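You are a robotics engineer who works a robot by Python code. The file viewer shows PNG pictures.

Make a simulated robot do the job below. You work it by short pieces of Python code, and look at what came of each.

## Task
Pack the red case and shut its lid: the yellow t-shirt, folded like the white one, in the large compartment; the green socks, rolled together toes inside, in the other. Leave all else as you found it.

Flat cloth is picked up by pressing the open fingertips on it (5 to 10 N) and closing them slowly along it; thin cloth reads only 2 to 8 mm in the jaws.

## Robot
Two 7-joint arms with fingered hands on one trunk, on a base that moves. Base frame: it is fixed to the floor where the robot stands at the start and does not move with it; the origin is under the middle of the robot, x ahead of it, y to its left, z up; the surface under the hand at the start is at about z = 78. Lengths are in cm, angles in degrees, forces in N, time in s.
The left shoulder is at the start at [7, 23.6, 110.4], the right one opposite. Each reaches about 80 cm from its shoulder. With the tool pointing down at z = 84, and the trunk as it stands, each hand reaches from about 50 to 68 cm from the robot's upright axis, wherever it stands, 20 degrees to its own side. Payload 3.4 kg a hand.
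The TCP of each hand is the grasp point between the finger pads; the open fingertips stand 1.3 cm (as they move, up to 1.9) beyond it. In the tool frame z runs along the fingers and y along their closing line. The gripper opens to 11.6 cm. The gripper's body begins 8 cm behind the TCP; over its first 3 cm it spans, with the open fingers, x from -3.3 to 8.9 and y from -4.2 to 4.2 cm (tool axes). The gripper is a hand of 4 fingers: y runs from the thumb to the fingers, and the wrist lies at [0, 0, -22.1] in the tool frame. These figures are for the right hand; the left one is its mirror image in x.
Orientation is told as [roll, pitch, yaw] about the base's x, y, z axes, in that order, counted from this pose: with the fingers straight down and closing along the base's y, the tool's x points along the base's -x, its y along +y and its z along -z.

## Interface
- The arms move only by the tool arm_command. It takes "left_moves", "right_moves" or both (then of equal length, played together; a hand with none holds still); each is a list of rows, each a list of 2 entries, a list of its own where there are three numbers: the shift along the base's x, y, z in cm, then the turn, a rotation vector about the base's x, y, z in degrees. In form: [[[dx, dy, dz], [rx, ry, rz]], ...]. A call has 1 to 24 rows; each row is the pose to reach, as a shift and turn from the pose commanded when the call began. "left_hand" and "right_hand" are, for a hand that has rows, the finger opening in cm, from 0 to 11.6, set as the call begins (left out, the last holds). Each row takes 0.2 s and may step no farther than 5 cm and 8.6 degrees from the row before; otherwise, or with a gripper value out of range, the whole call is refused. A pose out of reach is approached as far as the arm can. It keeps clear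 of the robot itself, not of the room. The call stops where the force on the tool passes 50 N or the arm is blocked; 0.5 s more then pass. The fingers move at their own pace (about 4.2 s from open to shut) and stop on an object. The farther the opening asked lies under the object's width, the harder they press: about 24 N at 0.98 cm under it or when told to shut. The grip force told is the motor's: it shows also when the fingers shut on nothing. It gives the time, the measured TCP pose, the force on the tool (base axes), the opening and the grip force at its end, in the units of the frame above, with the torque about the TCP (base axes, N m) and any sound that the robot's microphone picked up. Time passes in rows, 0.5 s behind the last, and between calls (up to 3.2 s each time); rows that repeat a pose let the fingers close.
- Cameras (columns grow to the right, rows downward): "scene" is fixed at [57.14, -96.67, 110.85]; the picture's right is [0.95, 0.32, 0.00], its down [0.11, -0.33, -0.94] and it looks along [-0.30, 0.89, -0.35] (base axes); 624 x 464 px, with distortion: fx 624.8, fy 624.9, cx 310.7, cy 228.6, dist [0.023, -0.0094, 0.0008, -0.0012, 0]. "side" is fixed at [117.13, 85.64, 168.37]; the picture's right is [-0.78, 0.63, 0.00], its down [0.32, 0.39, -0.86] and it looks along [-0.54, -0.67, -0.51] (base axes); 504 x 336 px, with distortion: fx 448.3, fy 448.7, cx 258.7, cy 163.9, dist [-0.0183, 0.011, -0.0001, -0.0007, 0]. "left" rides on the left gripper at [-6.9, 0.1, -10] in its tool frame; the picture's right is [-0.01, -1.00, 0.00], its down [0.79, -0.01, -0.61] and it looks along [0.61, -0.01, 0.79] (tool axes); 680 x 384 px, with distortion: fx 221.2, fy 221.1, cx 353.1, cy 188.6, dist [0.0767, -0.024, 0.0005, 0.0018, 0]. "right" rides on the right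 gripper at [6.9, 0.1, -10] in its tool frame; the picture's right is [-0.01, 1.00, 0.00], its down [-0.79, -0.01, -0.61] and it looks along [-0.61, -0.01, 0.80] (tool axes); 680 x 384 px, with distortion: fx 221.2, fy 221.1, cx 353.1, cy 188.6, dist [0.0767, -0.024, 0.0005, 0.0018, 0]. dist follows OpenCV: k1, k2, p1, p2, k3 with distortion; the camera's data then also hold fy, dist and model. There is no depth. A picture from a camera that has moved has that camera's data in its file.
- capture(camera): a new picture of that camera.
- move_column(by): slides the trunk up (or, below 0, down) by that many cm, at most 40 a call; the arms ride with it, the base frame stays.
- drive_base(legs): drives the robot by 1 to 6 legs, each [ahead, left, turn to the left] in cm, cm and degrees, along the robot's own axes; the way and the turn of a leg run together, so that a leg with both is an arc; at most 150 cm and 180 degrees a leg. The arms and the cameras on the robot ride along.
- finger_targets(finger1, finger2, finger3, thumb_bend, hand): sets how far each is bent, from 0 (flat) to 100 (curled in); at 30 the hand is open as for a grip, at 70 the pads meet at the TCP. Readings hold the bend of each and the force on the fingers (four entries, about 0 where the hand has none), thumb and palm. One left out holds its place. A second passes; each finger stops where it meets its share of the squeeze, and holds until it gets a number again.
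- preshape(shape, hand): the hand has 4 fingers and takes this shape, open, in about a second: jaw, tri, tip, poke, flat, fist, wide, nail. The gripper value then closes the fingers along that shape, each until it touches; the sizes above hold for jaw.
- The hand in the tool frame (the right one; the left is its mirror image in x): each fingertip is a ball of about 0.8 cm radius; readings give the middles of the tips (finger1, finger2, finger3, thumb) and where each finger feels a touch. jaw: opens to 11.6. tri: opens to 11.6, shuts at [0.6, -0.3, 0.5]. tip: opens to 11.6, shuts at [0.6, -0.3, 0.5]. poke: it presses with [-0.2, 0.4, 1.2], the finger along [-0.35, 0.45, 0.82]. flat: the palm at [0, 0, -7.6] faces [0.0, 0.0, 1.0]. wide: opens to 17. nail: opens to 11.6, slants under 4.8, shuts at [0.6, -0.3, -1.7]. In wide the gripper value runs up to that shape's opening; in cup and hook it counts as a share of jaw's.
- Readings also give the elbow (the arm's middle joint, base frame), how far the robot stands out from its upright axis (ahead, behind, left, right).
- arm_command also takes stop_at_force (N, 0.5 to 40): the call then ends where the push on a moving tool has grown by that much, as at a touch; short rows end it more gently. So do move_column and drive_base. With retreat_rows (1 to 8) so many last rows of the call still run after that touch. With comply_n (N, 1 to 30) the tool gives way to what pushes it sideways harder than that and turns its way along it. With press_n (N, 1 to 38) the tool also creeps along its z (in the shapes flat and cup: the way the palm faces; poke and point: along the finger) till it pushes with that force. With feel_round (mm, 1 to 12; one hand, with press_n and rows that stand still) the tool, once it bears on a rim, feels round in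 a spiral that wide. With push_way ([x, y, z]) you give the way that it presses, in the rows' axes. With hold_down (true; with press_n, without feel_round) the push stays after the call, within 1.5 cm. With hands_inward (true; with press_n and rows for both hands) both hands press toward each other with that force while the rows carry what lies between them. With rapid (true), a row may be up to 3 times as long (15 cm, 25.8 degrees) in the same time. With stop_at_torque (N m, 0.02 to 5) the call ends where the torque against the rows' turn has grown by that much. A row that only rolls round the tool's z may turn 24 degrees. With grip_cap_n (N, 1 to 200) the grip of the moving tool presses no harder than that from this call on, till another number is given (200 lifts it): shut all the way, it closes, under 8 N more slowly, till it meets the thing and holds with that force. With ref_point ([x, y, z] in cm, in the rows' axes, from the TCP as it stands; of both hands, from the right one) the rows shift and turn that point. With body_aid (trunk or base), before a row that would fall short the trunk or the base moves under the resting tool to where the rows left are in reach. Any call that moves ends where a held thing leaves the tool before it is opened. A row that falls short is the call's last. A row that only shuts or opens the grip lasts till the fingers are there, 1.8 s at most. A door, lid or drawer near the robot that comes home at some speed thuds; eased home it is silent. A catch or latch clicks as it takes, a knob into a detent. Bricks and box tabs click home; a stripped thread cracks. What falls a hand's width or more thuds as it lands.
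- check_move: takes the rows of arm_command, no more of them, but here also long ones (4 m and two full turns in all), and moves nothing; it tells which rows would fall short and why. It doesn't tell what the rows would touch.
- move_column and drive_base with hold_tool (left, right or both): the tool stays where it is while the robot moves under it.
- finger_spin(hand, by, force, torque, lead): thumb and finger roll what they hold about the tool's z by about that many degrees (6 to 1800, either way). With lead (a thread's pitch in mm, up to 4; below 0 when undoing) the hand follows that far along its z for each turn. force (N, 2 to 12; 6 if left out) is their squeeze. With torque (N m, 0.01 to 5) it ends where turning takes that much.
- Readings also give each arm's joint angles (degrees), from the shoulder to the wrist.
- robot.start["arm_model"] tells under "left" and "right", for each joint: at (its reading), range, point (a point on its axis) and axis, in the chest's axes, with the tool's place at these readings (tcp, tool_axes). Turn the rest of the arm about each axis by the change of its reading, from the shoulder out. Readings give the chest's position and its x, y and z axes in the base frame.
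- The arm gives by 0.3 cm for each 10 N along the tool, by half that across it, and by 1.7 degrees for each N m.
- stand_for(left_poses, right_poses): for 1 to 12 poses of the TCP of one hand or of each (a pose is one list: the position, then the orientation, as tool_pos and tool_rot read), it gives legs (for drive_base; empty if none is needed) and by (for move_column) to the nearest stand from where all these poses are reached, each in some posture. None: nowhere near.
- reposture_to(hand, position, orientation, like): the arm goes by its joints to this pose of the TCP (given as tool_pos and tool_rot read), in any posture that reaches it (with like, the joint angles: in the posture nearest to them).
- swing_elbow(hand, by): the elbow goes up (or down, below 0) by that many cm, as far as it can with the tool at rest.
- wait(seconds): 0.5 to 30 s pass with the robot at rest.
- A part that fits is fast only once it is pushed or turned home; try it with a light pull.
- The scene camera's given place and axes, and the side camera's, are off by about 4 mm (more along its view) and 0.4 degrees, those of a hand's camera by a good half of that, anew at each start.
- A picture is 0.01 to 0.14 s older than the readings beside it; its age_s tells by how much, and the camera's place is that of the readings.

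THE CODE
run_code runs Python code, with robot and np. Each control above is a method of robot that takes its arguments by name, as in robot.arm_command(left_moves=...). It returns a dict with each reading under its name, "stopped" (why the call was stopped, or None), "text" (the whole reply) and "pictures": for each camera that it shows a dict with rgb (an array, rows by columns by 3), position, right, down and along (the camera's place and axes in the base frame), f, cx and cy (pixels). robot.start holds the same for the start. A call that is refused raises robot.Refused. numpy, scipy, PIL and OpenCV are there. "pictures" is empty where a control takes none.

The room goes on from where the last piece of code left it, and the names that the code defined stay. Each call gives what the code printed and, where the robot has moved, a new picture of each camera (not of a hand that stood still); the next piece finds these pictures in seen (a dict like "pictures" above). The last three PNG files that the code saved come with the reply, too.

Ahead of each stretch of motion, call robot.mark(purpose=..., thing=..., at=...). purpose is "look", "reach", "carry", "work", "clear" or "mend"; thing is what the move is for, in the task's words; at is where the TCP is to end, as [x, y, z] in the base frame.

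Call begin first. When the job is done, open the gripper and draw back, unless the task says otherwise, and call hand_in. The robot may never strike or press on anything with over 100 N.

Request:
begin()

```text
The code runs in /workdir/runs/start0.
t: 0.0
left_tool_pos: [40.49, -7.67, 100.07]
left_tool_rot: [0.0, -0.1, 0.1]
left_contact_force: [0.0, 0.0, 0.0]
left_wrist_torque: [0.0, 0.0, 0.0]
left_gripper_width: 11.6
left_grasp_force: 0.0
left_shape: jaw
left_bend: [30.0, 30.0, 30.0, 30.0]
left_finger forces: [0.0, 0.0, 0.1, 0.0, 0.0, 0.0]
left_fingertips: [[-1.91, 6.58, 0.47], [1.9, 6.56, 0.51], [1.89, -6.58, 0.54], [-1.94, -6.65, 0.57]]
left_joint angles: [95.1, 0.6, -74.2, 83.1, -86.9, 106.2, -6.2]
left_elbow: [34.2, 21.1, 113.6]
right_tool_pos: [30.96, -44.66, 92.7]
right_tool_rot: [0.0, 0.0, 0.1]
right_contact_force: [0.0, 0.0, 0.0]
right_wrist_torque: [0.0, 0.0, 0.0]
right_gripper_width: 11.6
right_grasp_force: 0.1
right_shape: jaw
right_bend: [30.0, 30.0, 30.0, 30.0]
right_finger forces: [0.0, 0.0, 0.1, 0.1, 0.1, 0.0]
right_fingertips: [[1.91, 6.61, 0.46], [-1.9, 6.55, 0.56], [-1.9, -6.63, 0.47], [1.91, -6.61, 0.46]]
right_joint angles: [15.6, 138.4, -35.0, 124.8, -53.3, 57.7, 91.8]
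right_elbow: [4.1, -43.0, 129.7]
trunk travel left (down, up): [-61.1, 32.9]
robot x, y, heading: [0.02, -0.22, -0.1]
stands out: [50.0, 26.0, 29.0, 52.0]
chest position: [0.23, -0.19, 110.41]
chest axes: [[1.0, 0.0, -0.0021], [0.0, 1.0, 0.0017], [0.0021, -0.0017, 1.0]]
at 0 s; pictures: scene, right, left, side
```

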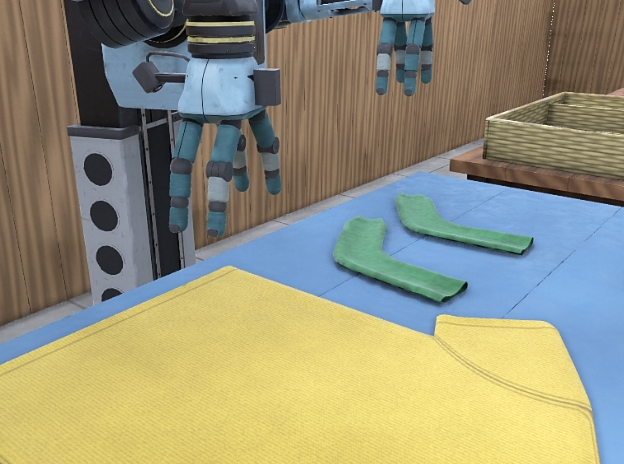

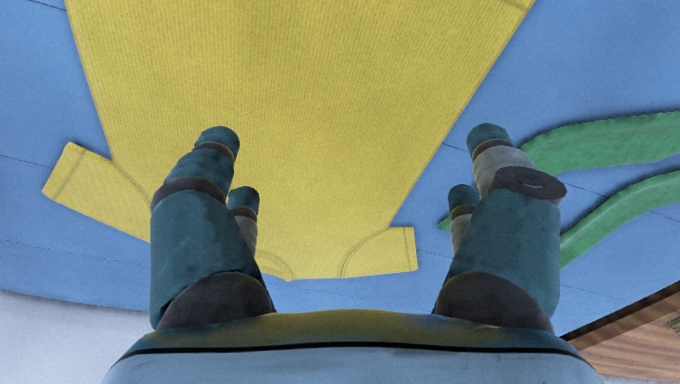

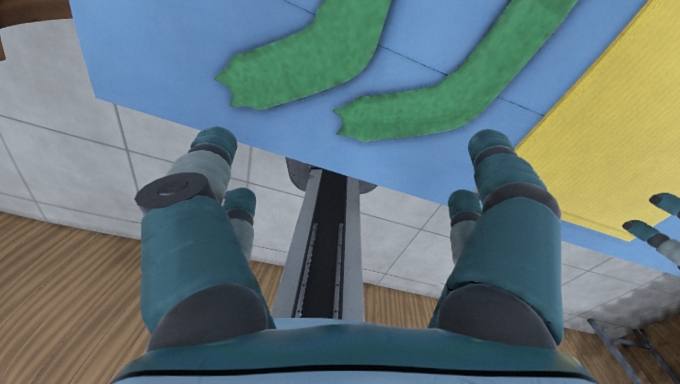

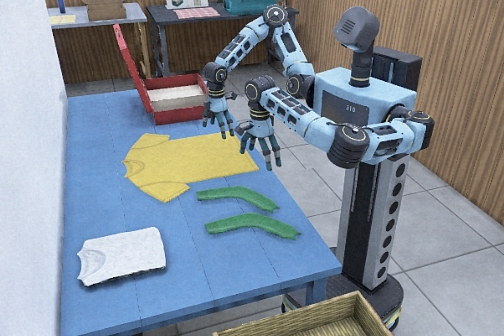

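```python
import numpy as np, cv2
from PIL import Image
st=robot.start
print(st.keys())
for k,p in st['pictures'].items():
    print(k,{a:(b if a!='rgb' else b.shape) for a,b in p.items()})
print(st['arm_model'])
def up(img,s,name,box=None):
    if box is not None:
        img=img[box[1]:box[3],box[0]:box[2]]
    im=cv2.resize(img,None,fx=s,fy=s,interpolation=cv2.INTER_CUBIC)
    Image.fromarray(im).save(name)
up(st['pictures']['side']['rgb'],3,'side3.png')
up(st['pictures']['side']['rgb'],8,'case.png',(95,10,245,140))
up(st['pictures']['side']['rgb'],8,'white.png',(60,210,190,300))
```

```text
dict_keys(['stopped', 'text', 't', 'left_tool_pos', 'left_tool_rot', 'left_contact_force', 'left_wrist_torque', 'left_gripper_width', 'left_grasp_force', 'left_shape', 'left_bend', 'left_finger forces', 'left_fingertips', 'left_joint angles', 'left_elbow', 'right_tool_pos', 'right_tool_rot', 'right_contact_force', 'right_wrist_torque', 'right_gripper_width', 'right_grasp_force', 'right_shape', 'right_bend', 'right_finger forces', 'right_fingertips', 'right_joint angles', 'right_elbow', 'trunk travel left (down, up)', 'robot x, y, heading', 'stands out', 'chest position', 'chest axes', 'pictures', 'arm_model'])
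scene {'position': array([ 57.14, -96.67, 110.85]), 'right': array([0.9466, 0.3223, 0.    ]), 'down': array([ 0.1121, -0.3294, -0.9375]), 'along': array([-0.3022,  0.8875, -0.3479]), 'f': 624.8, 'cx': 310.7, 'cy': 228.6, 'fy': 624.9, 'dist': array([ 0.023 , -0.0094,  0.0008, -0.0012,  0.    ]), 'model': 'radial', 'age_s': 0.111, 'rgb': (464, 624, 3)}
right {'position': array([ 24.01, -44.67, 102.72]), 'right': array([ 0.007 ,  1.    , -0.0012]), 'down': array([ 0.7953, -0.0049,  0.6062]), 'along': array([ 0.6062, -0.0052, -0.7953]), 'f': 221.2, 'cx': 353.1, 'cy': 188.6, 'fy': 221.1, 'dist': array([ 0.0767, -0.024 ,  0.0005,  0.0018,  0.    ]), 'model': 'radial', 'age_s': 0.112, 'rgb': (384, 680, 3)}
left {'position': array([ 47.36,  -7.63, 110.07]), 'right': array([ 1.100e-02, -9.999e-01,  7.000e-04]), 'down': array([-0.7951, -0.0083,  0.6065]), 'along': array([-0.6065, -0.0072, -0.7951]), 'f': 221.2, 'cx': 353.1, 'cy': 188.6, 'fy': 221.1, 'dist': array([ 0.0767, -0.024 ,  0.0005,  0.0018,  0.    ]), 'model': 'radial', 'age_s': 0.099, 'rgb': (384, 680, 3)}
side {'position': array([117.13,  85.64, 168.37]), 'right': array([-0.7765,  0.6302,  0.    ]), 'down': array([ 0.3185,  0.3924, -0.8629]), 'along': array([-0.5437, -0.67  , -0.5054]), 'f': 448.3, 'cx': 258.7, 'cy': 163.9, 'fy': 448.7, 'dist': array([-0.0183,  0.011 , -0.0001, -0.0007,  0.    ]), 'model': 'radial', 'age_s': 0.127, 'rgb': (336, 504, 3)}
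{'left': {'at': [95.05, 0.57, -74.15, 83.14, -86.9, 106.23, -6.19], 'range': [[-66.0, 170.0], [-23.0, 147.0], [-147.0, 147.0], [2.0, 144.0], [-164.0, 164.0], [-115.0, 115.0], [-172.0, 172.0]], 'point': [[6.77, 17.1, -0.01], [6.77, 23.79, -0.02], [14.94, 23.88, 0.72], [33.97, 21.31, 3.23], [37.82, 12.41, 6.15], [39.96, -7.26, 11.99], [39.99, -7.28, 6.5]], 'axis': [[0.0, -1.0, 0.0017], [-0.0901, 0.0017, 0.9959], [-0.9959, -0.0101, -0.0901], [0.0894, -0.2747, -0.9574], [-0.1039, 0.9534, -0.2833], [0.9939, 0.1098, 0.0049], [-0.0053, 0.0034, 1.0]], 'slides': [False, False, False, False, False, False, False], 'tcp': [40.08, -7.34, -10.15], 'tool_axes': [[-1.0, -0.0021, -0.0053], [-0.002, 1.0, -0.0034], [0.0053, -0.0034, -1.0]]}, 'right': {'at': [15.56, 138.4, -35.05, 124.83, -53.34, 57.71, 91.77], 'range': [[-66.0, 170.0], [-23.0, 147.0], [-147.0, 147.0], [2.0, 144.0], [-164.0, 164.0], [-115.0, 115.0], [-172.0, 172.0]], 'point': [[6.77, -16.73, 0.05], [6.77, -23.42, 0.06], [5.11, -28.86, 5.98], [3.8, -42.78, 19.37], [13.01, -44.79, 15.67], [30.49, -44.26, 4.71], [30.51, -44.28, -0.79]], 'axis': [[0.0, -1.0, 0.0017], [-0.9628, -0.0005, -0.2703], [-0.2021, -0.6627, 0.7211], [0.406, 0.6134, 0.6774], [0.847, 0.0257, -0.531], [-0.0328, 0.9995, -0.0039], [0.0039, -0.0037, -1.0]], 'slides': [False, False, False, False, False, False, False], 'tcp': [30.58, -44.34, -17.43], 'tool_axes': [[-1.0, -0.002, -0.0039], [-0.002, 1.0, -0.0037], [0.0039, -0.0037, -1.0]]}}
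at 0 s; pictures: side3.png, case.png, white.png
```

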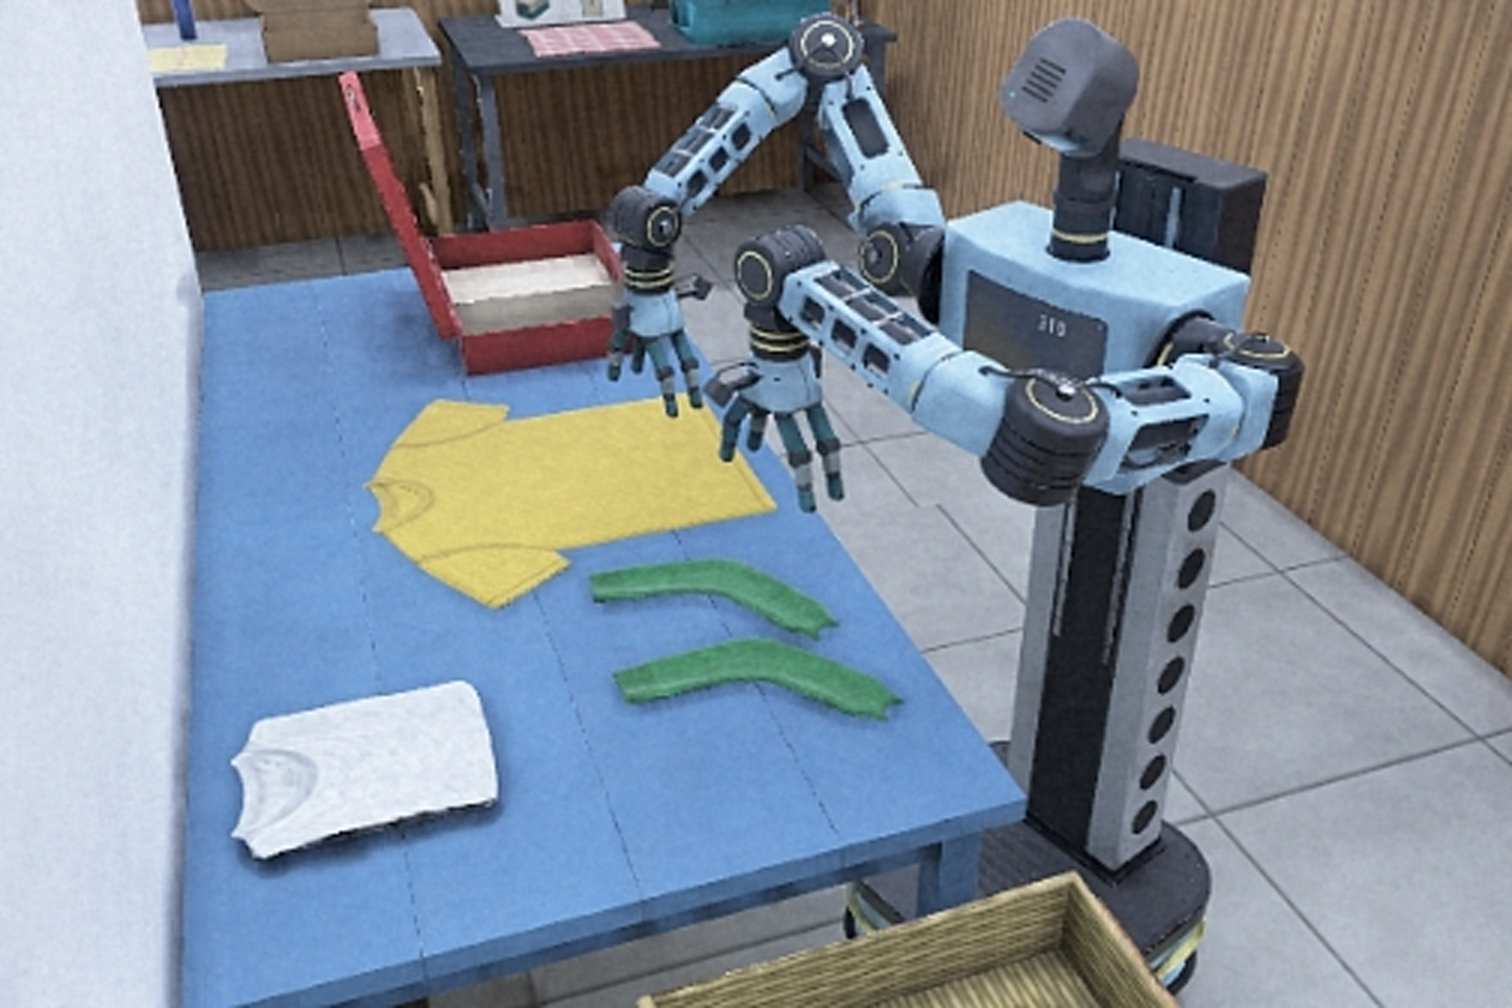

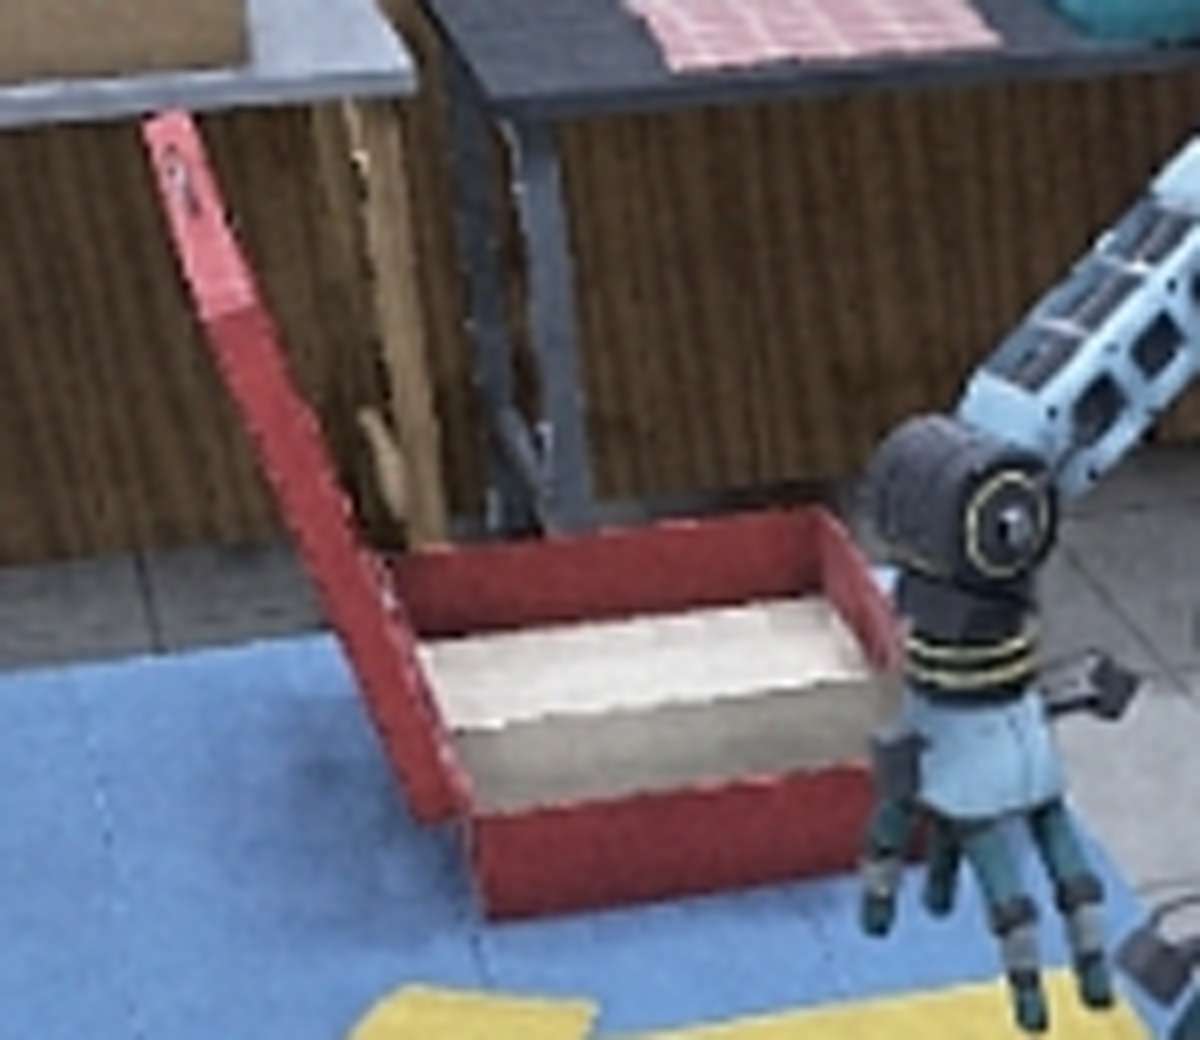

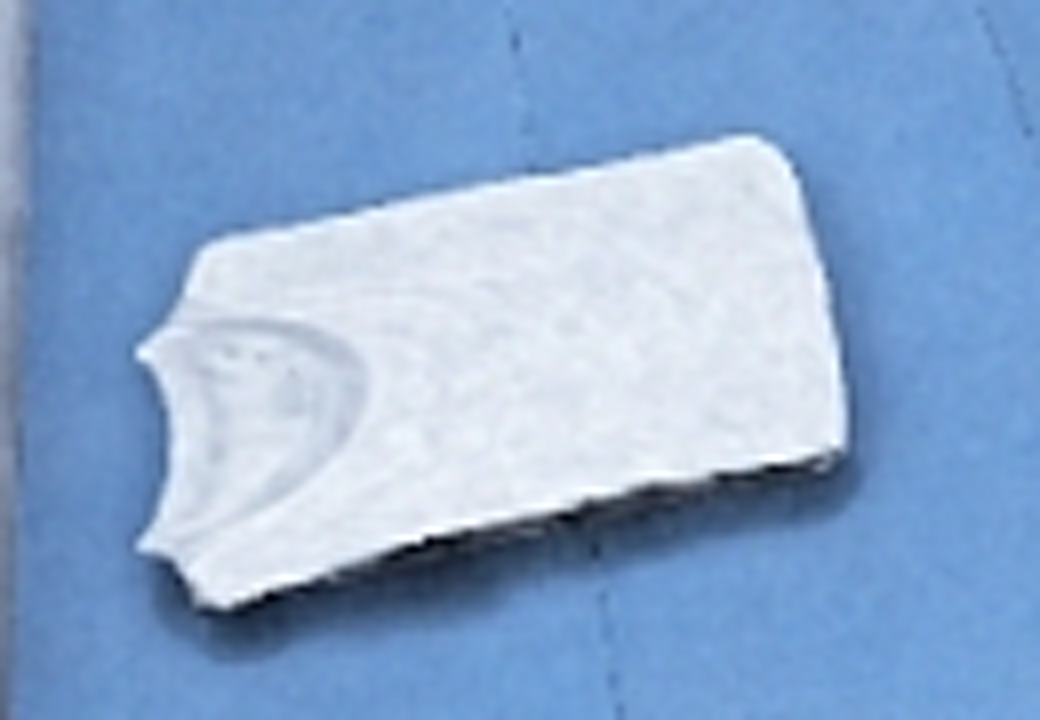

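```python
def proj(p,P):
    P=np.atleast_2d(np.array(P,float))
    d=P-p['position']
    x=d@p['right'];y=d@p['down'];z=d@p['along']
    z=np.where(z>1e-3,z,np.nan)
    x=x/z;y=y/z
    k1,k2,p1,p2,k3=p['dist']
    r2=x*x+y*y
    f=1+k1*r2+k2*r2**2+k3*r2**3
    xd=x*f+2*p1*x*y+p2*(r2+2*x*x); yd=y*f+p1*(r2+2*y*y)+2*p2*x*y
    u=p['f']*xd+p['cx']; v=p['fy']*yd+p['cy']
    bad=r2>3.2
    u=np.where(bad,np.nan,u)
    return np.stack([u,v],1)
def ray(p,uv):
    K=np.array([[p['f'],0,p['cx']],[0,p['fy'],p['cy']],[0,0,1]])
    n=cv2.undistortPointsIter(np.array(uv,float).reshape(-1,1,2),K,np.array(p['dist']),None,None,(3,100,1e-9)).reshape(-1,2)
    d=n[:,:1]*p['right']+n[:,1:]*p['down']+p['along']
    return d/np.linalg.norm(d,axis=1,keepdims=True)
def onz(p,uv,z=78):
    d=ray(p,uv)
    t=(z-p['position'][2])/d[:,2]
    return p['position']+d*t[:,None]
def tri(*obs):
    A=np.zeros((3,3));b=np.zeros(3);L=[]
    for p,uv in obs:
        d=ray(p,[uv])[0];M=np.eye(3)-np.outer(d,d);A+=M;b+=M@p['position'];L.append((M,p['position']))
    X=np.linalg.solve(A,b)
    return X,[round(float(np.linalg.norm(M@(X-o))),2) for M,o in L]
def ortho(p,xr,yr,z=78,s=6,name=None,grid=10):
    # picture: up = +x, left = +y
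    H=int((xr[1]-xr[0])*s);W=int((yr[1]-yr[0])*s)
    X=xr[1]-(np.arange(H)+.5)/s;Y=yr[1]-(np.arange(W)+.5)/s
    XX,YY=np.meshgrid(X,Y,indexing='ij')
    uv=proj(p,np.stack([XX.ravel(),YY.ravel(),np.full(XX.size,z)],1))
    uv=np.nan_to_num(uv,nan=-10).astype(np.float32).reshape(H,W,2)
    im=cv2.remap(p['rgb'],uv[...,0],uv[...,1],cv2.INTER_CUBIC)
    im=np.ascontiguousarray(im)
    if grid:
        ov=im.copy()
        for x in range(int(np.ceil(xr[0]/grid))*grid,int(xr[1])+1,grid):
            r=int((xr[1]-x)*s);cv2.line(ov,(0,r),(W,r),(255,255,255),1);cv2.putText(im,str(x),(2,r-2),0,0.45,(255,0,0),1);cv2.putText(ov,str(x),(2,r-2),0,0.45,(255,0,0),1)
        for y in range(int(np.ceil(yr[0]/grid))*grid,int(yr[1])+1,grid):
            c=int((yr[1]-y)*s);cv2.line(ov,(c,0),(c,H),(255,255,255),1);cv2.putText(im,str(y),(c+2,12),0,0.45,(255,0,0),1);cv2.putText(ov,str(y),(c+2,12),0,0.45,(255,0,0),1)
        im=cv2.addWeighted(im,0.7,ov,0.3,0)
    if name: Image.fromarray(im).save(name)
    return im
P0=st['pictures']
ortho(P0['side'],(-20,130),(-150,50),s=7,name='o_side.png')
ortho(P0['scene'],(0,110),(-90,40),s=8,name='o_scene.png')
ortho(P0['right'],(0,110),(-100,30),s=8,name='o_right.png')
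```

```text
at 0 s; pictures: o_side.png, o_scene.png, o_right.png
```

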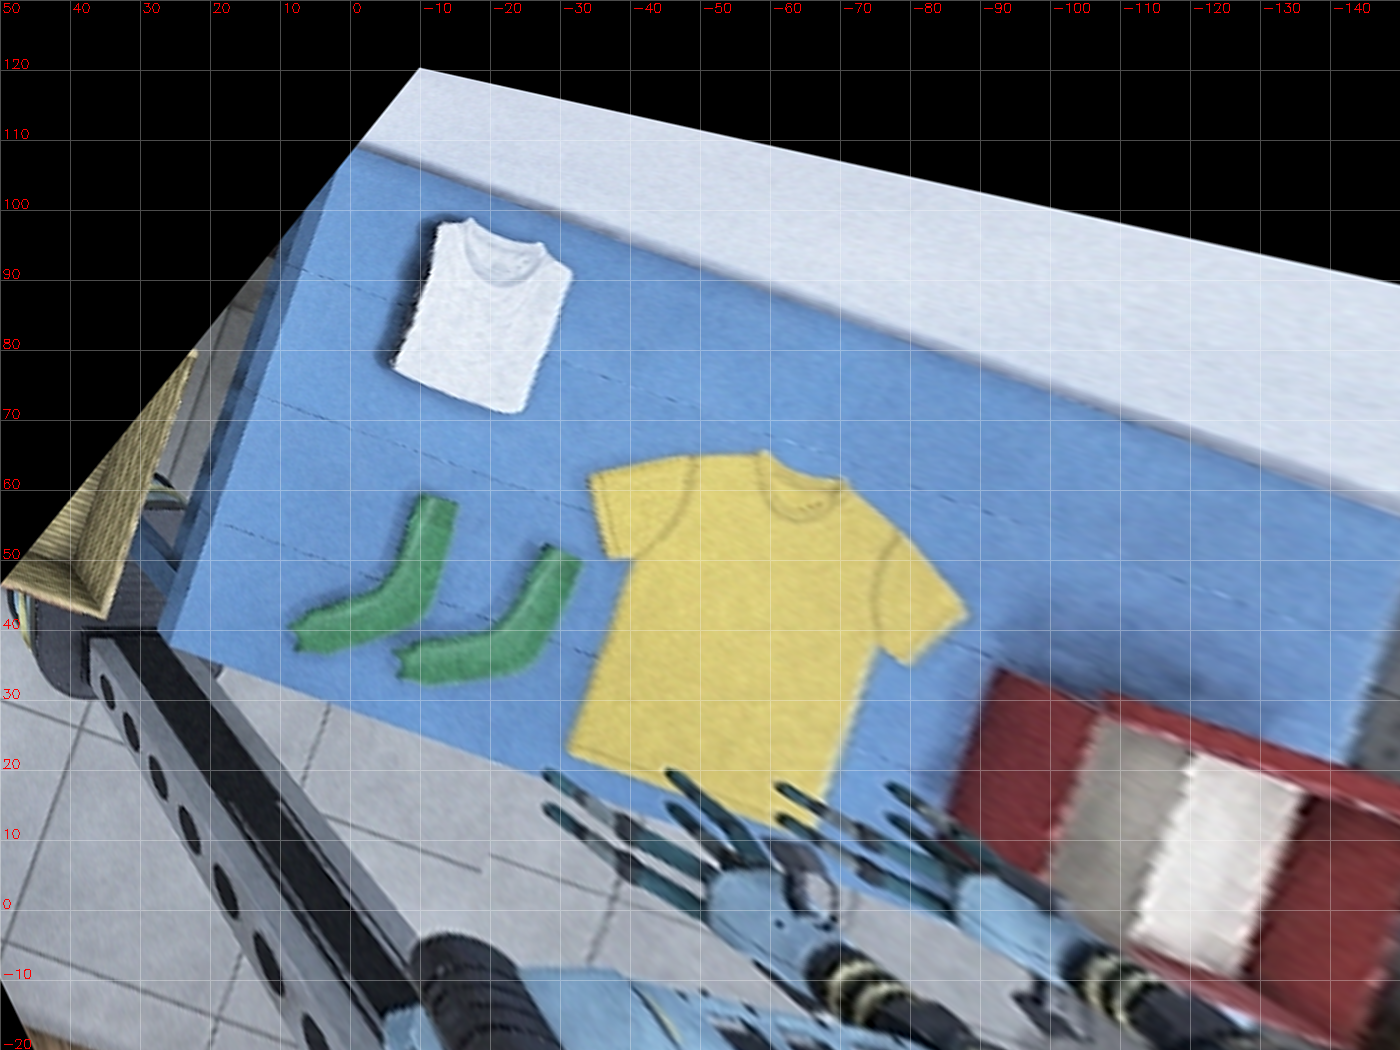

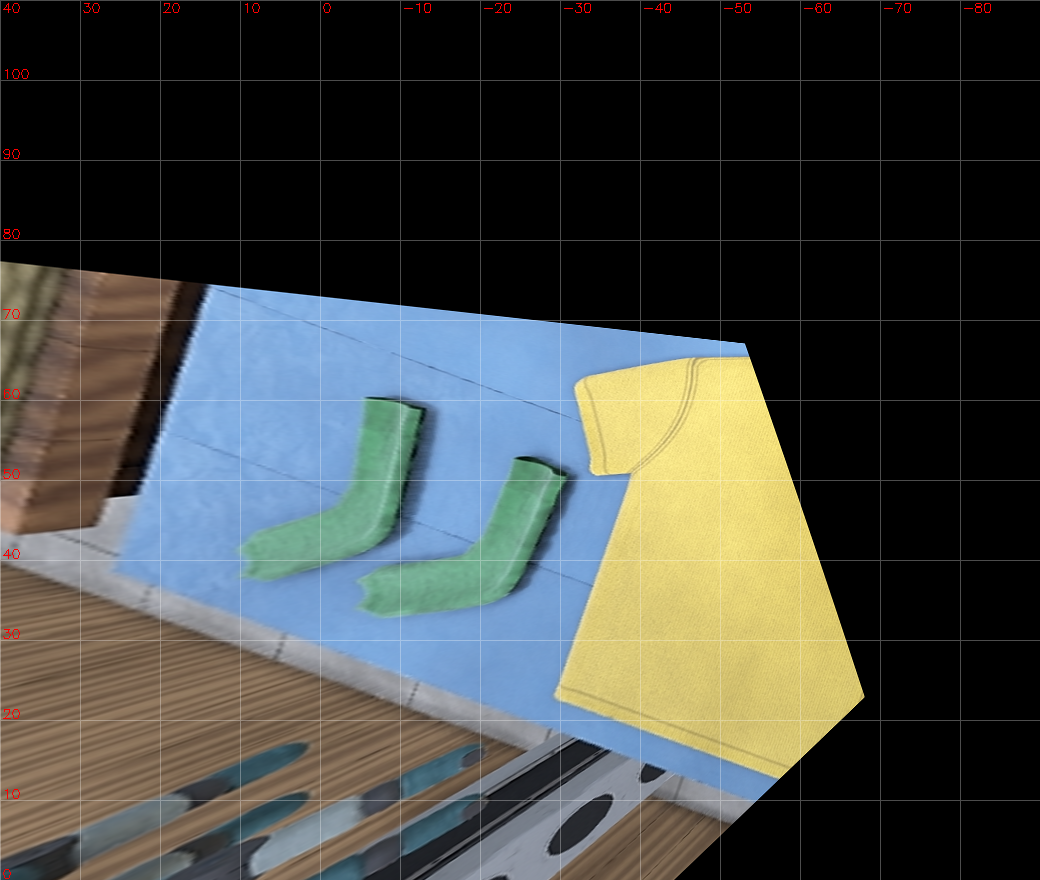

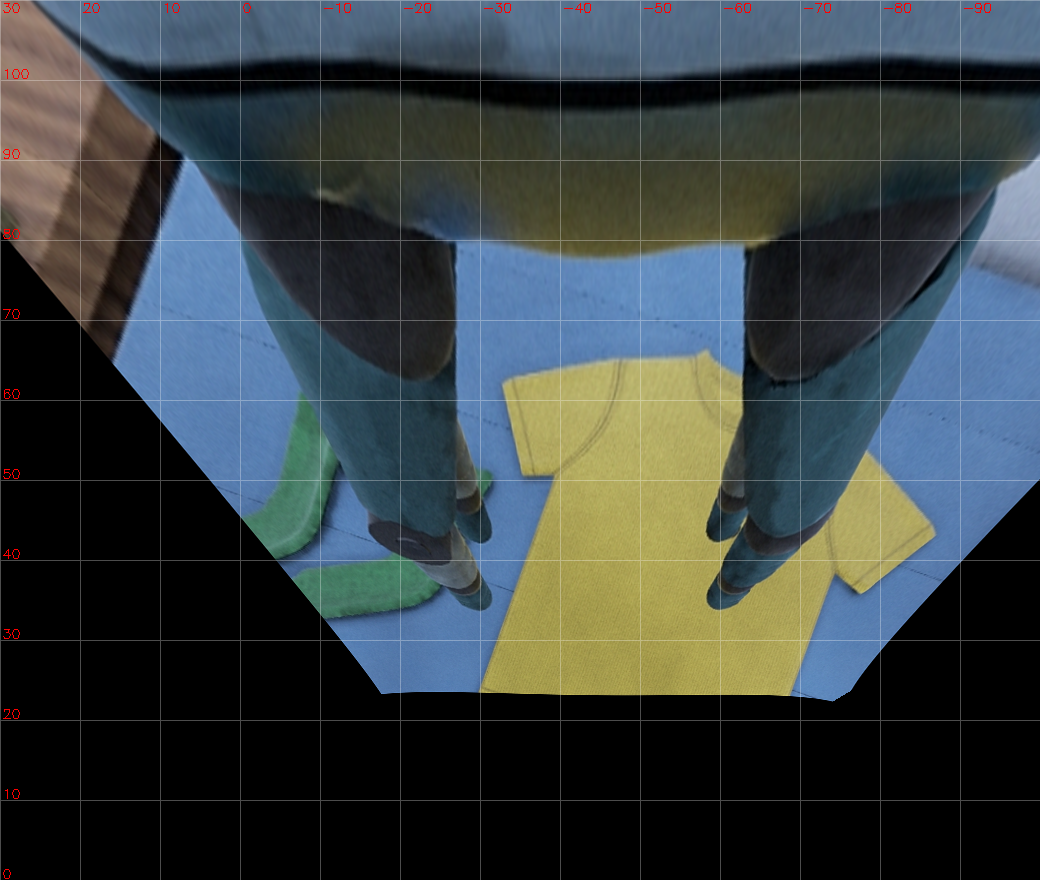

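```python
TH=np.radians(-19.6)
U=np.array([np.cos(TH),np.sin(TH),0]);V=np.array([-np.sin(TH),np.cos(TH),0]);Z=np.array([0,0,1.])
RT=np.stack([U,V,Z],1)
def B(t): return np.array(t,float)@RT.T
def T(b): return np.array(b,float)@RT
def orthoT(p,xr,yr,z=78,s=6,name=None,grid=5,marks=()):
    H=int((xr[1]-xr[0])*s);W=int((yr[1]-yr[0])*s)
    X=xr[1]-(np.arange(H)+.5)/s;Y=yr[1]-(np.arange(W)+.5)/s
    XX,YY=np.meshgrid(X,Y,indexing='ij')
    uv=proj(p,B(np.stack([XX.ravel(),YY.ravel(),np.full(XX.size,z)],1)))
    uv=np.nan_to_num(uv,nan=-10).astype(np.float32).reshape(H,W,2)
    im=np.ascontiguousarray(cv2.remap(p['rgb'],uv[...,0],uv[...,1],cv2.INTER_CUBIC))
    if grid:
        ov=im.copy()
        for x in range(int(np.ceil(xr[0]/grid))*grid,int(xr[1])+1,grid):
            r=int((xr[1]-x)*s);cv2.line(ov,(0,r),(W,r),(255,255,255),1)
            for q in (im,ov):cv2.putText(q,str(x),(2,r-2),0,0.45,(255,0,0),1)
        for y in range(int(np.ceil(yr[0]/grid))*grid,int(yr[1])+1,grid):
            c=int((yr[1]-y)*s);cv2.line(ov,(c,0),(c,H),(255,255,255),1)
            for q in (im,ov):cv2.putText(q,str(y),(c+2,12),0,0.45,(255,0,0),1)
        im=cv2.addWeighted(im,0.75,ov,0.25,0)
    for m in marks:
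        cv2.circle(im,(int((yr[1]-m[1])*s),int((xr[1]-m[0])*s)),4,(255,0,255),1)
    if name: Image.fromarray(im).save(name)
    return im
orthoT(P0['side'],(20,110),(-80,45),s=11,name='a.png')
orthoT(P0['side'],(68,108),(-5,35),z=80,s=22,name='b.png')
orthoT(P0['left'],(20,80),(-30,45),s=14,name='c.png')
```

```text
at 0 s; pictures: a.png, b.png, c.png
```

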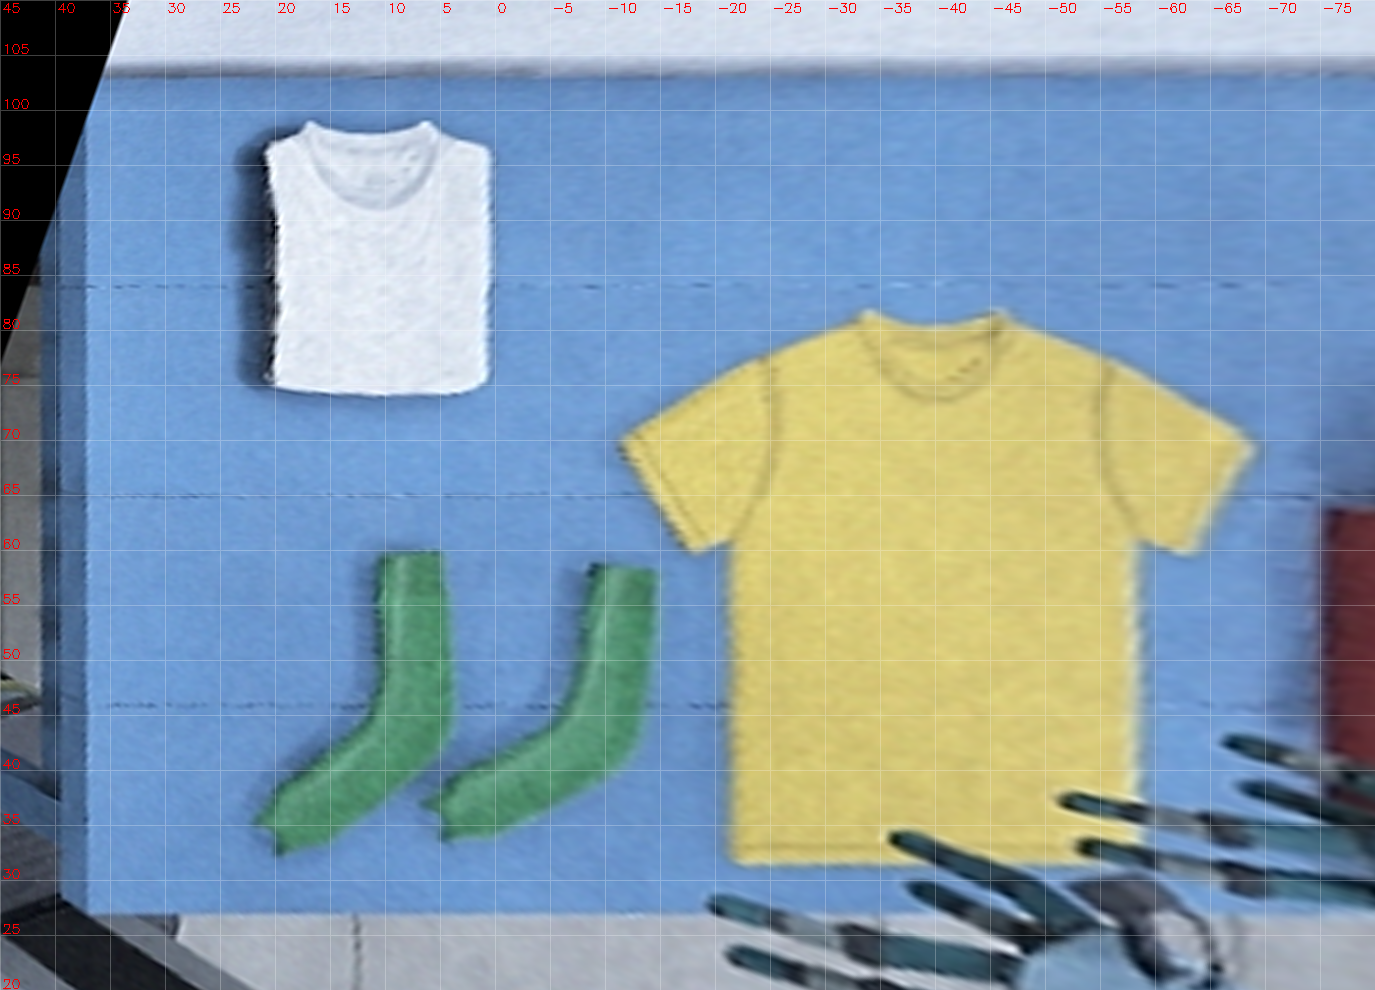

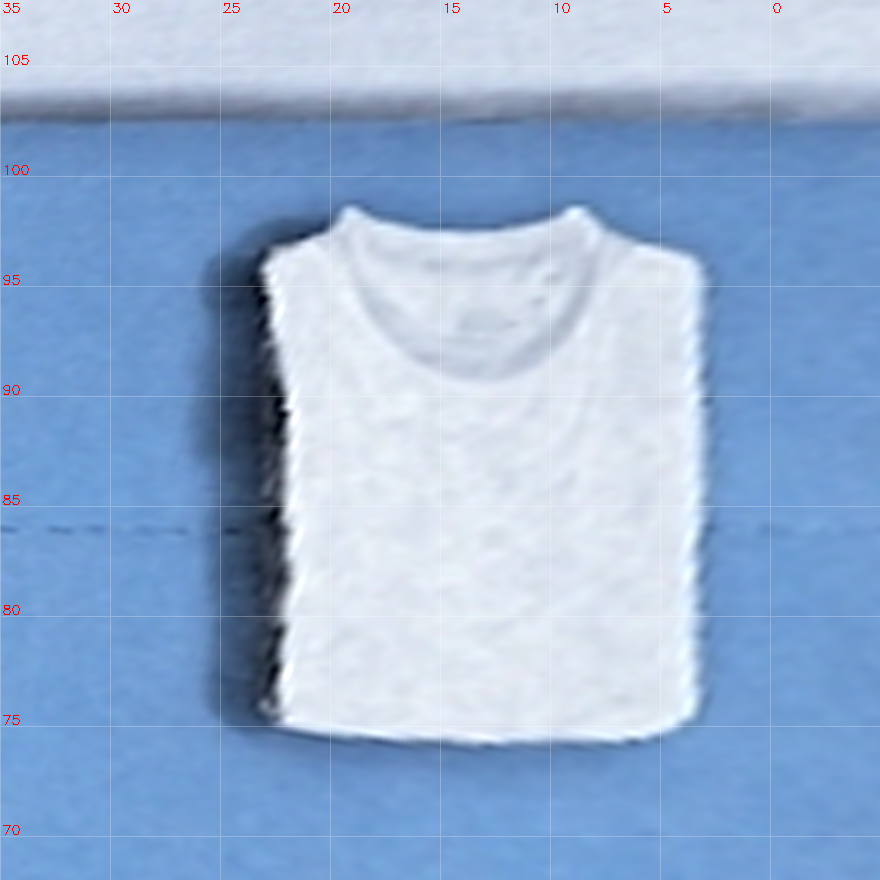

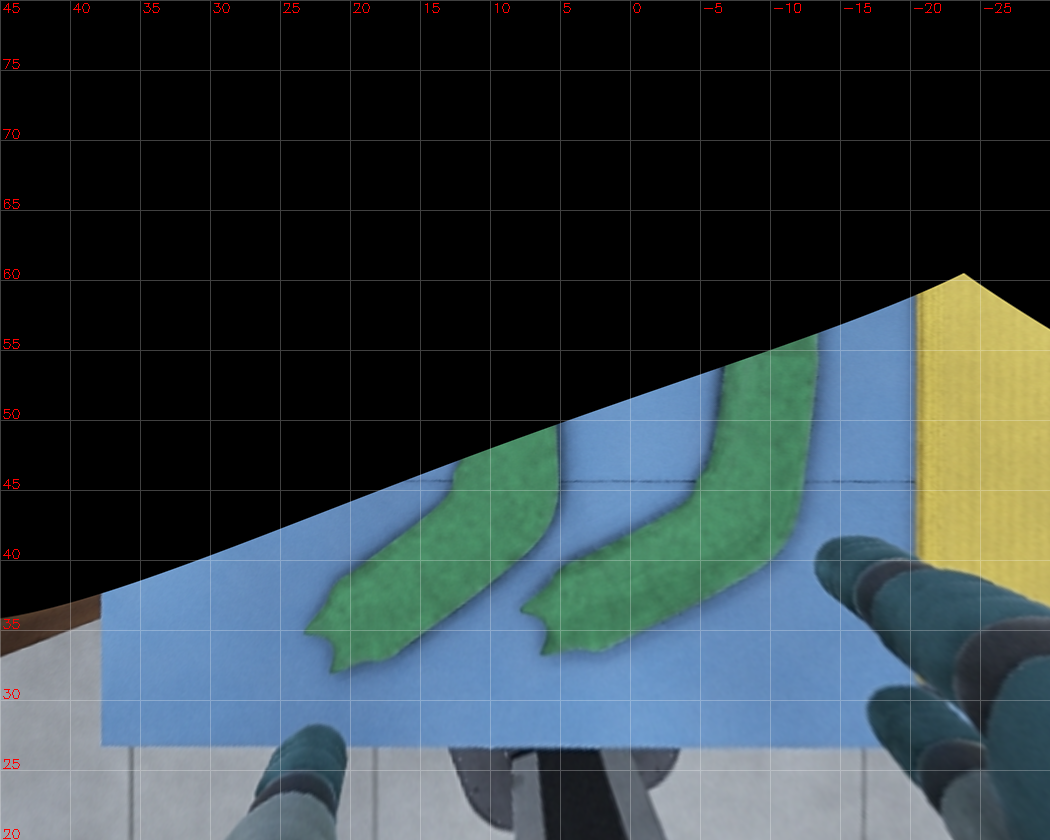

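```python
up(P0['scene']['rgb'],4,'a.png',(310,170,624,440))
up(P0['right']['rgb'],6,'b.png',(230,200,440,300))
# average of several side pictures (robot at rest)
def avg(cam,n=8):
    L=[robot.capture(camera=cam) for _ in range(n)]
    ps=[(r['pictures'][cam] if 'pictures' in r else r) for r in L]
    p=dict(ps[0]); p['rgb']=np.mean([q['rgb'].astype(float) for q in ps],0).round().astype(np.uint8)
    return p
ps=avg('side')
up(ps['rgb'],8,'c.png',(65,125,215,300))
```

```text
at 0 s; pictures: a.png, b.png, c.png
```

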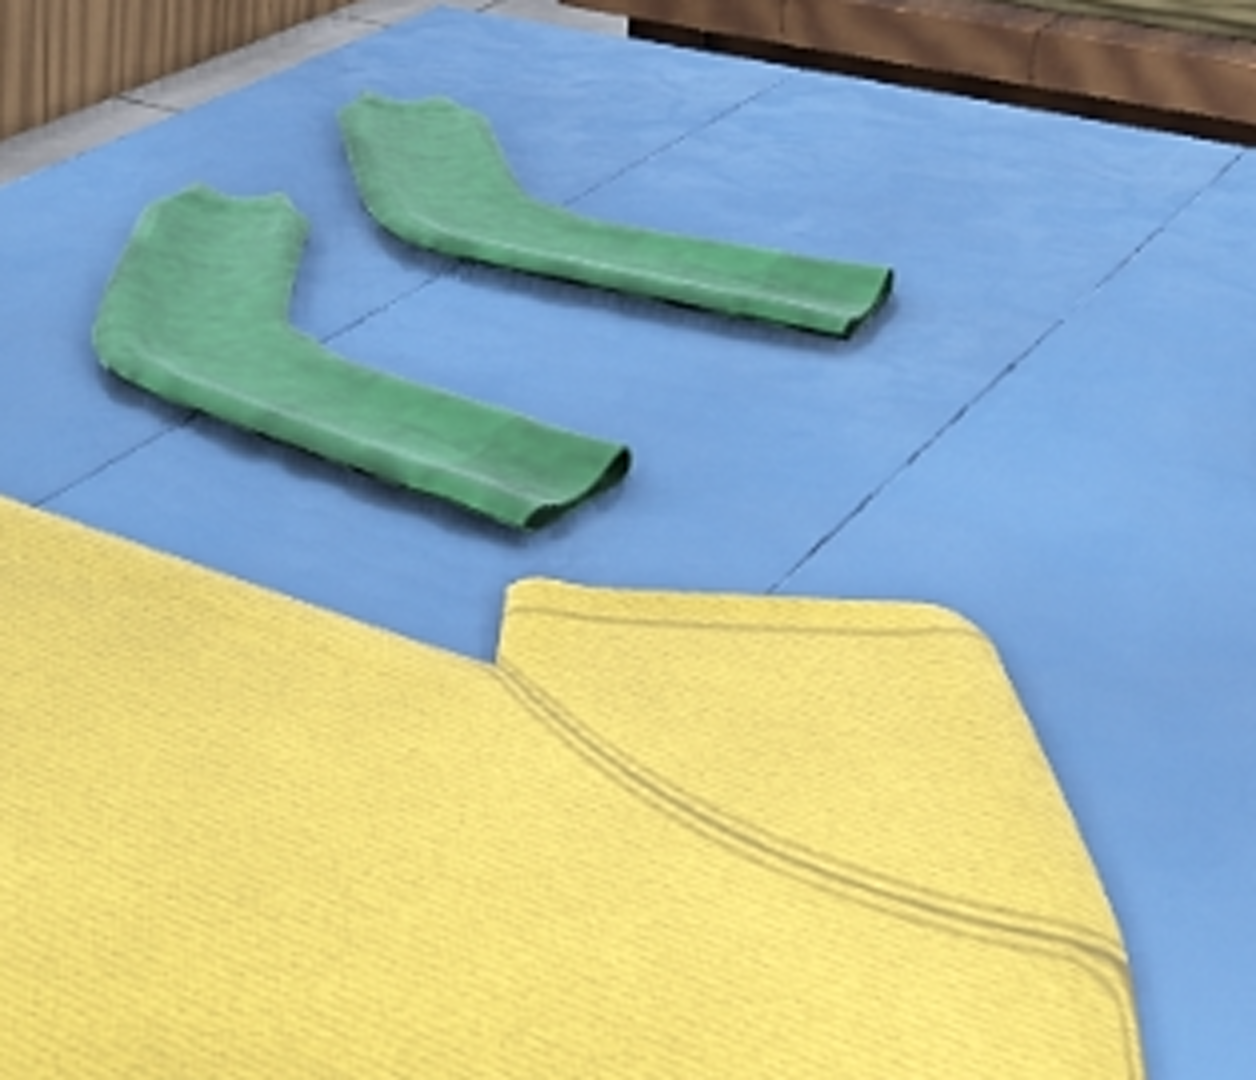

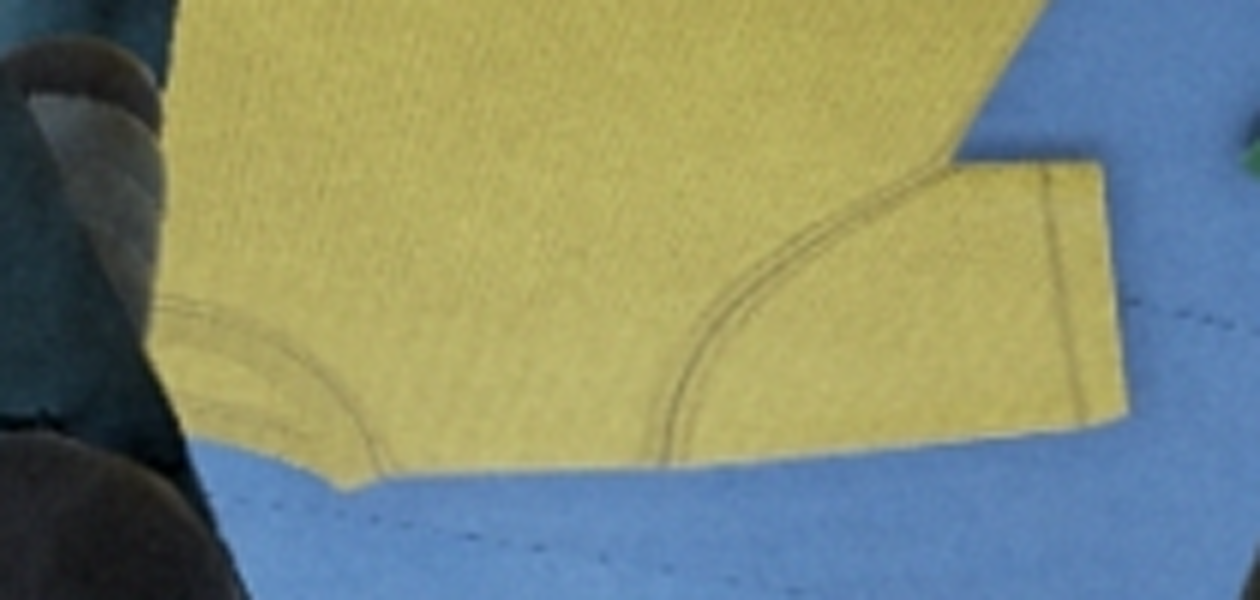

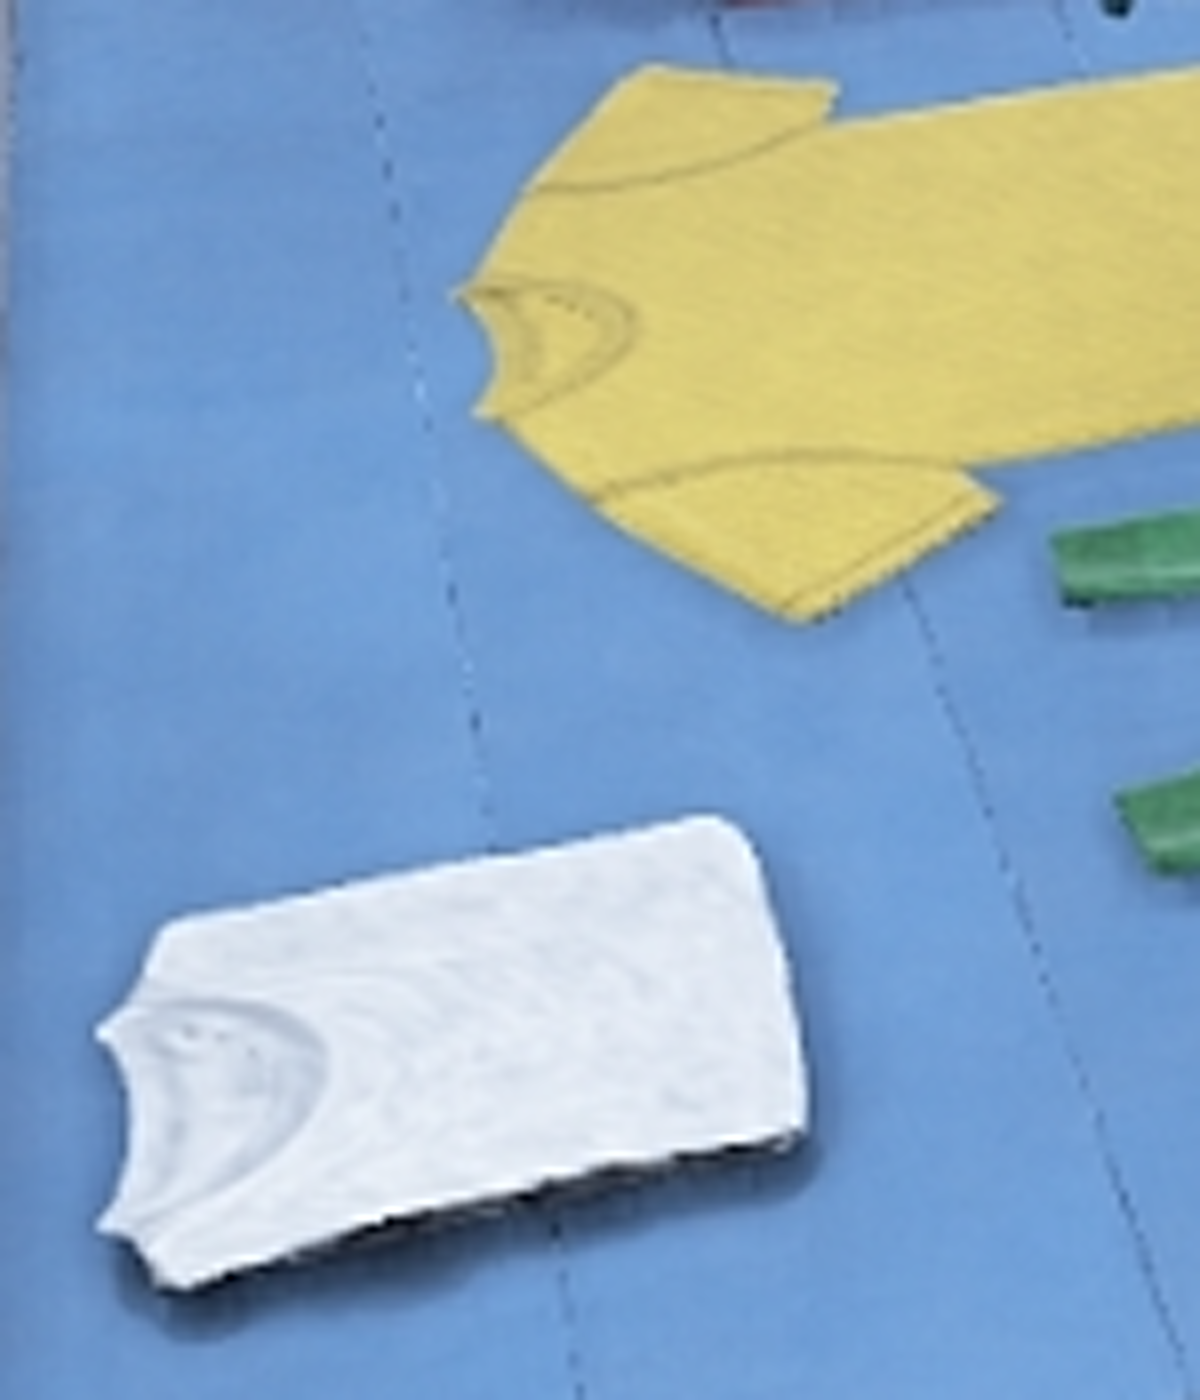

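```python
def c8(x,y): return (95+(x+0.5)/8-0.5,10+(y+0.5)/8-0.5)
pS=ps
for n,q in dict(near_back_bottom=(487,918),near_front_bottom=(925,858)).items():
    print(n,T(onz(pS,[c8(*q)],78)).round(1))
for z in (84,85,86,87,88):
    print(z,{n:T(onz(pS,[c8(*q)],z))[0,:2].round(1).tolist() for n,q in dict(nbt=(478,815),nft=(865,765),fft=(822,505),fbt=(385,555),div_b=(455,732),div_f=(890,675)).items()})
for z in (78.3,78.6,79):
    print(z,{n:T(onz(pS,[c8(*q)],z))[0,:2].round(1).tolist() for n,q in dict(ff=(828,595),fb=(420,642)).items()})
# lid corners assuming v of near side
def onv(p,uv,v):
    d=T(ray(p,[uv])[0]);o=T(p['position']);return o+d*(v-o[1])/d[1]
for n,q in dict(lid_top_in=(258,305),lid_top_out=(205,318),lid_bot_out=(420,825),lid_bot_in=(470,812),nbt=(478,815),nbb=(487,918)).items():
    print(n,onv(pS,c8(*q),-75.3).round(1))
for v in (-105,-108,-111,-114):
    print(v,onv(pS,c8(192,112),v).round(1),onv(pS,c8(145,122),v).round(1))
up(ps['rgb'],10,'a.png',(105,15,225,135))
# robot column / base
print(T(onz(P0['left'],[(288,165),(378,188),(310,170),(360,180)],30)))
for z in (10,20,30,40):print(z,onz(pS,[(283,305),(403,290),(342,272),(372,290),(386,281)],z).round(1).tolist())
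```

```text
near_back_bottom [[ 63.7 -76.3  78. ]]
near_front_bottom [[ 37.4 -76.   78. ]]
84 {'nbt': [63.4, -77.6], 'nft': [40.4, -77.3], 'fft': [32.4, -124.6], 'fbt': [63.1, -124.5], 'div_b': [62.9, -90.7], 'div_f': [35.5, -91.0]}
85 {'nbt': [63.6, -75.2], 'nft': [40.9, -75.0], 'fft': [33.0, -121.7], 'fbt': [63.3, -121.6], 'div_b': [63.1, -88.2], 'div_f': [36.1, -88.5]}
86 {'nbt': [63.8, -72.9], 'nft': [41.4, -72.6], 'fft': [33.5, -118.8], 'fbt': [63.5, -118.7], 'div_b': [63.3, -85.7], 'div_f': [36.6, -86.0]}
87 {'nbt': [64.0, -70.6], 'nft': [41.9, -70.3], 'fft': [34.1, -115.9], 'fbt': [63.7, -115.8], 'div_b': [63.6, -83.3], 'div_f': [37.2, -83.5]}
88 {'nbt': [64.2, -68.2], 'nft': [42.4, -67.9], 'fft': [34.7, -113.0], 'fbt': [64.0, -112.9], 'div_b': [63.8, -80.8], 'div_f': [37.7, -81.0]}
78.3 {'ff': [33.0, -121.8], 'fb': [61.7, -122.2]}
78.6 {'ff': [33.1, -121.0], 'fb': [61.8, -121.4]}
79 {'ff': [33.3, -119.9], 'fb': [61.8, -120.3]}
lid_top_in [ 71.6 -75.3 115.3]
lid_top_out [ 74.3 -75.3 114.9]
lid_bot_out [ 66.9 -75.3  84.8]
lid_bot_in [ 64.  -75.3  85.2]
nbt [ 63.6 -75.3  85. ]
nbb [ 63.8 -75.3  78.5]
-105 [  72.2 -105.   118.9] [  74.9 -105.   118.5]
-108 [  72.  -108.   118.2] [  74.8 -108.   117.9]
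-111 [  71.9 -111.   117.6] [  74.7 -111.   117.2]
-114 [  71.8 -114.   116.9] [  74.6 -114.   116.5]
[[ -7.86471124  17.41188459  30.        ]
 [ -5.89714402 -22.95450448  30.        ]
 [ -7.09850222   8.24736334  30.        ]
 [ -4.57773555 -13.68026774  30.        ]]
10 [[18.2, -18.7, 10.0], [-31.9, 10.4, 10.0], [-18.5, -16.0, 10.0], [-20.6, 1.1, 10.0], [-30.5, 1.7, 10.0]]
20 [[24.4, -12.1, 20.0], [-22.5, 15.2, 20.0], [-10.0, -9.6, 20.0], [-11.9, 6.4, 20.0], [-21.2, 7.0, 20.0]]
30 [[30.7, -5.5, 30.0], [-13.1, 19.9, 30.0], [-1.4, -3.1, 30.0], [-3.2, 11.8, 30.0], [-11.8, 12.3, 30.0]]
40 [[36.9, 1.1, 40.0], [-3.7, 24.7, 40.0], [7.2, 3.3, 40.0], [5.5, 17.1, 40.0], [-2.5, 17.6, 40.0]]
at 0 s; pictures: a.png
```

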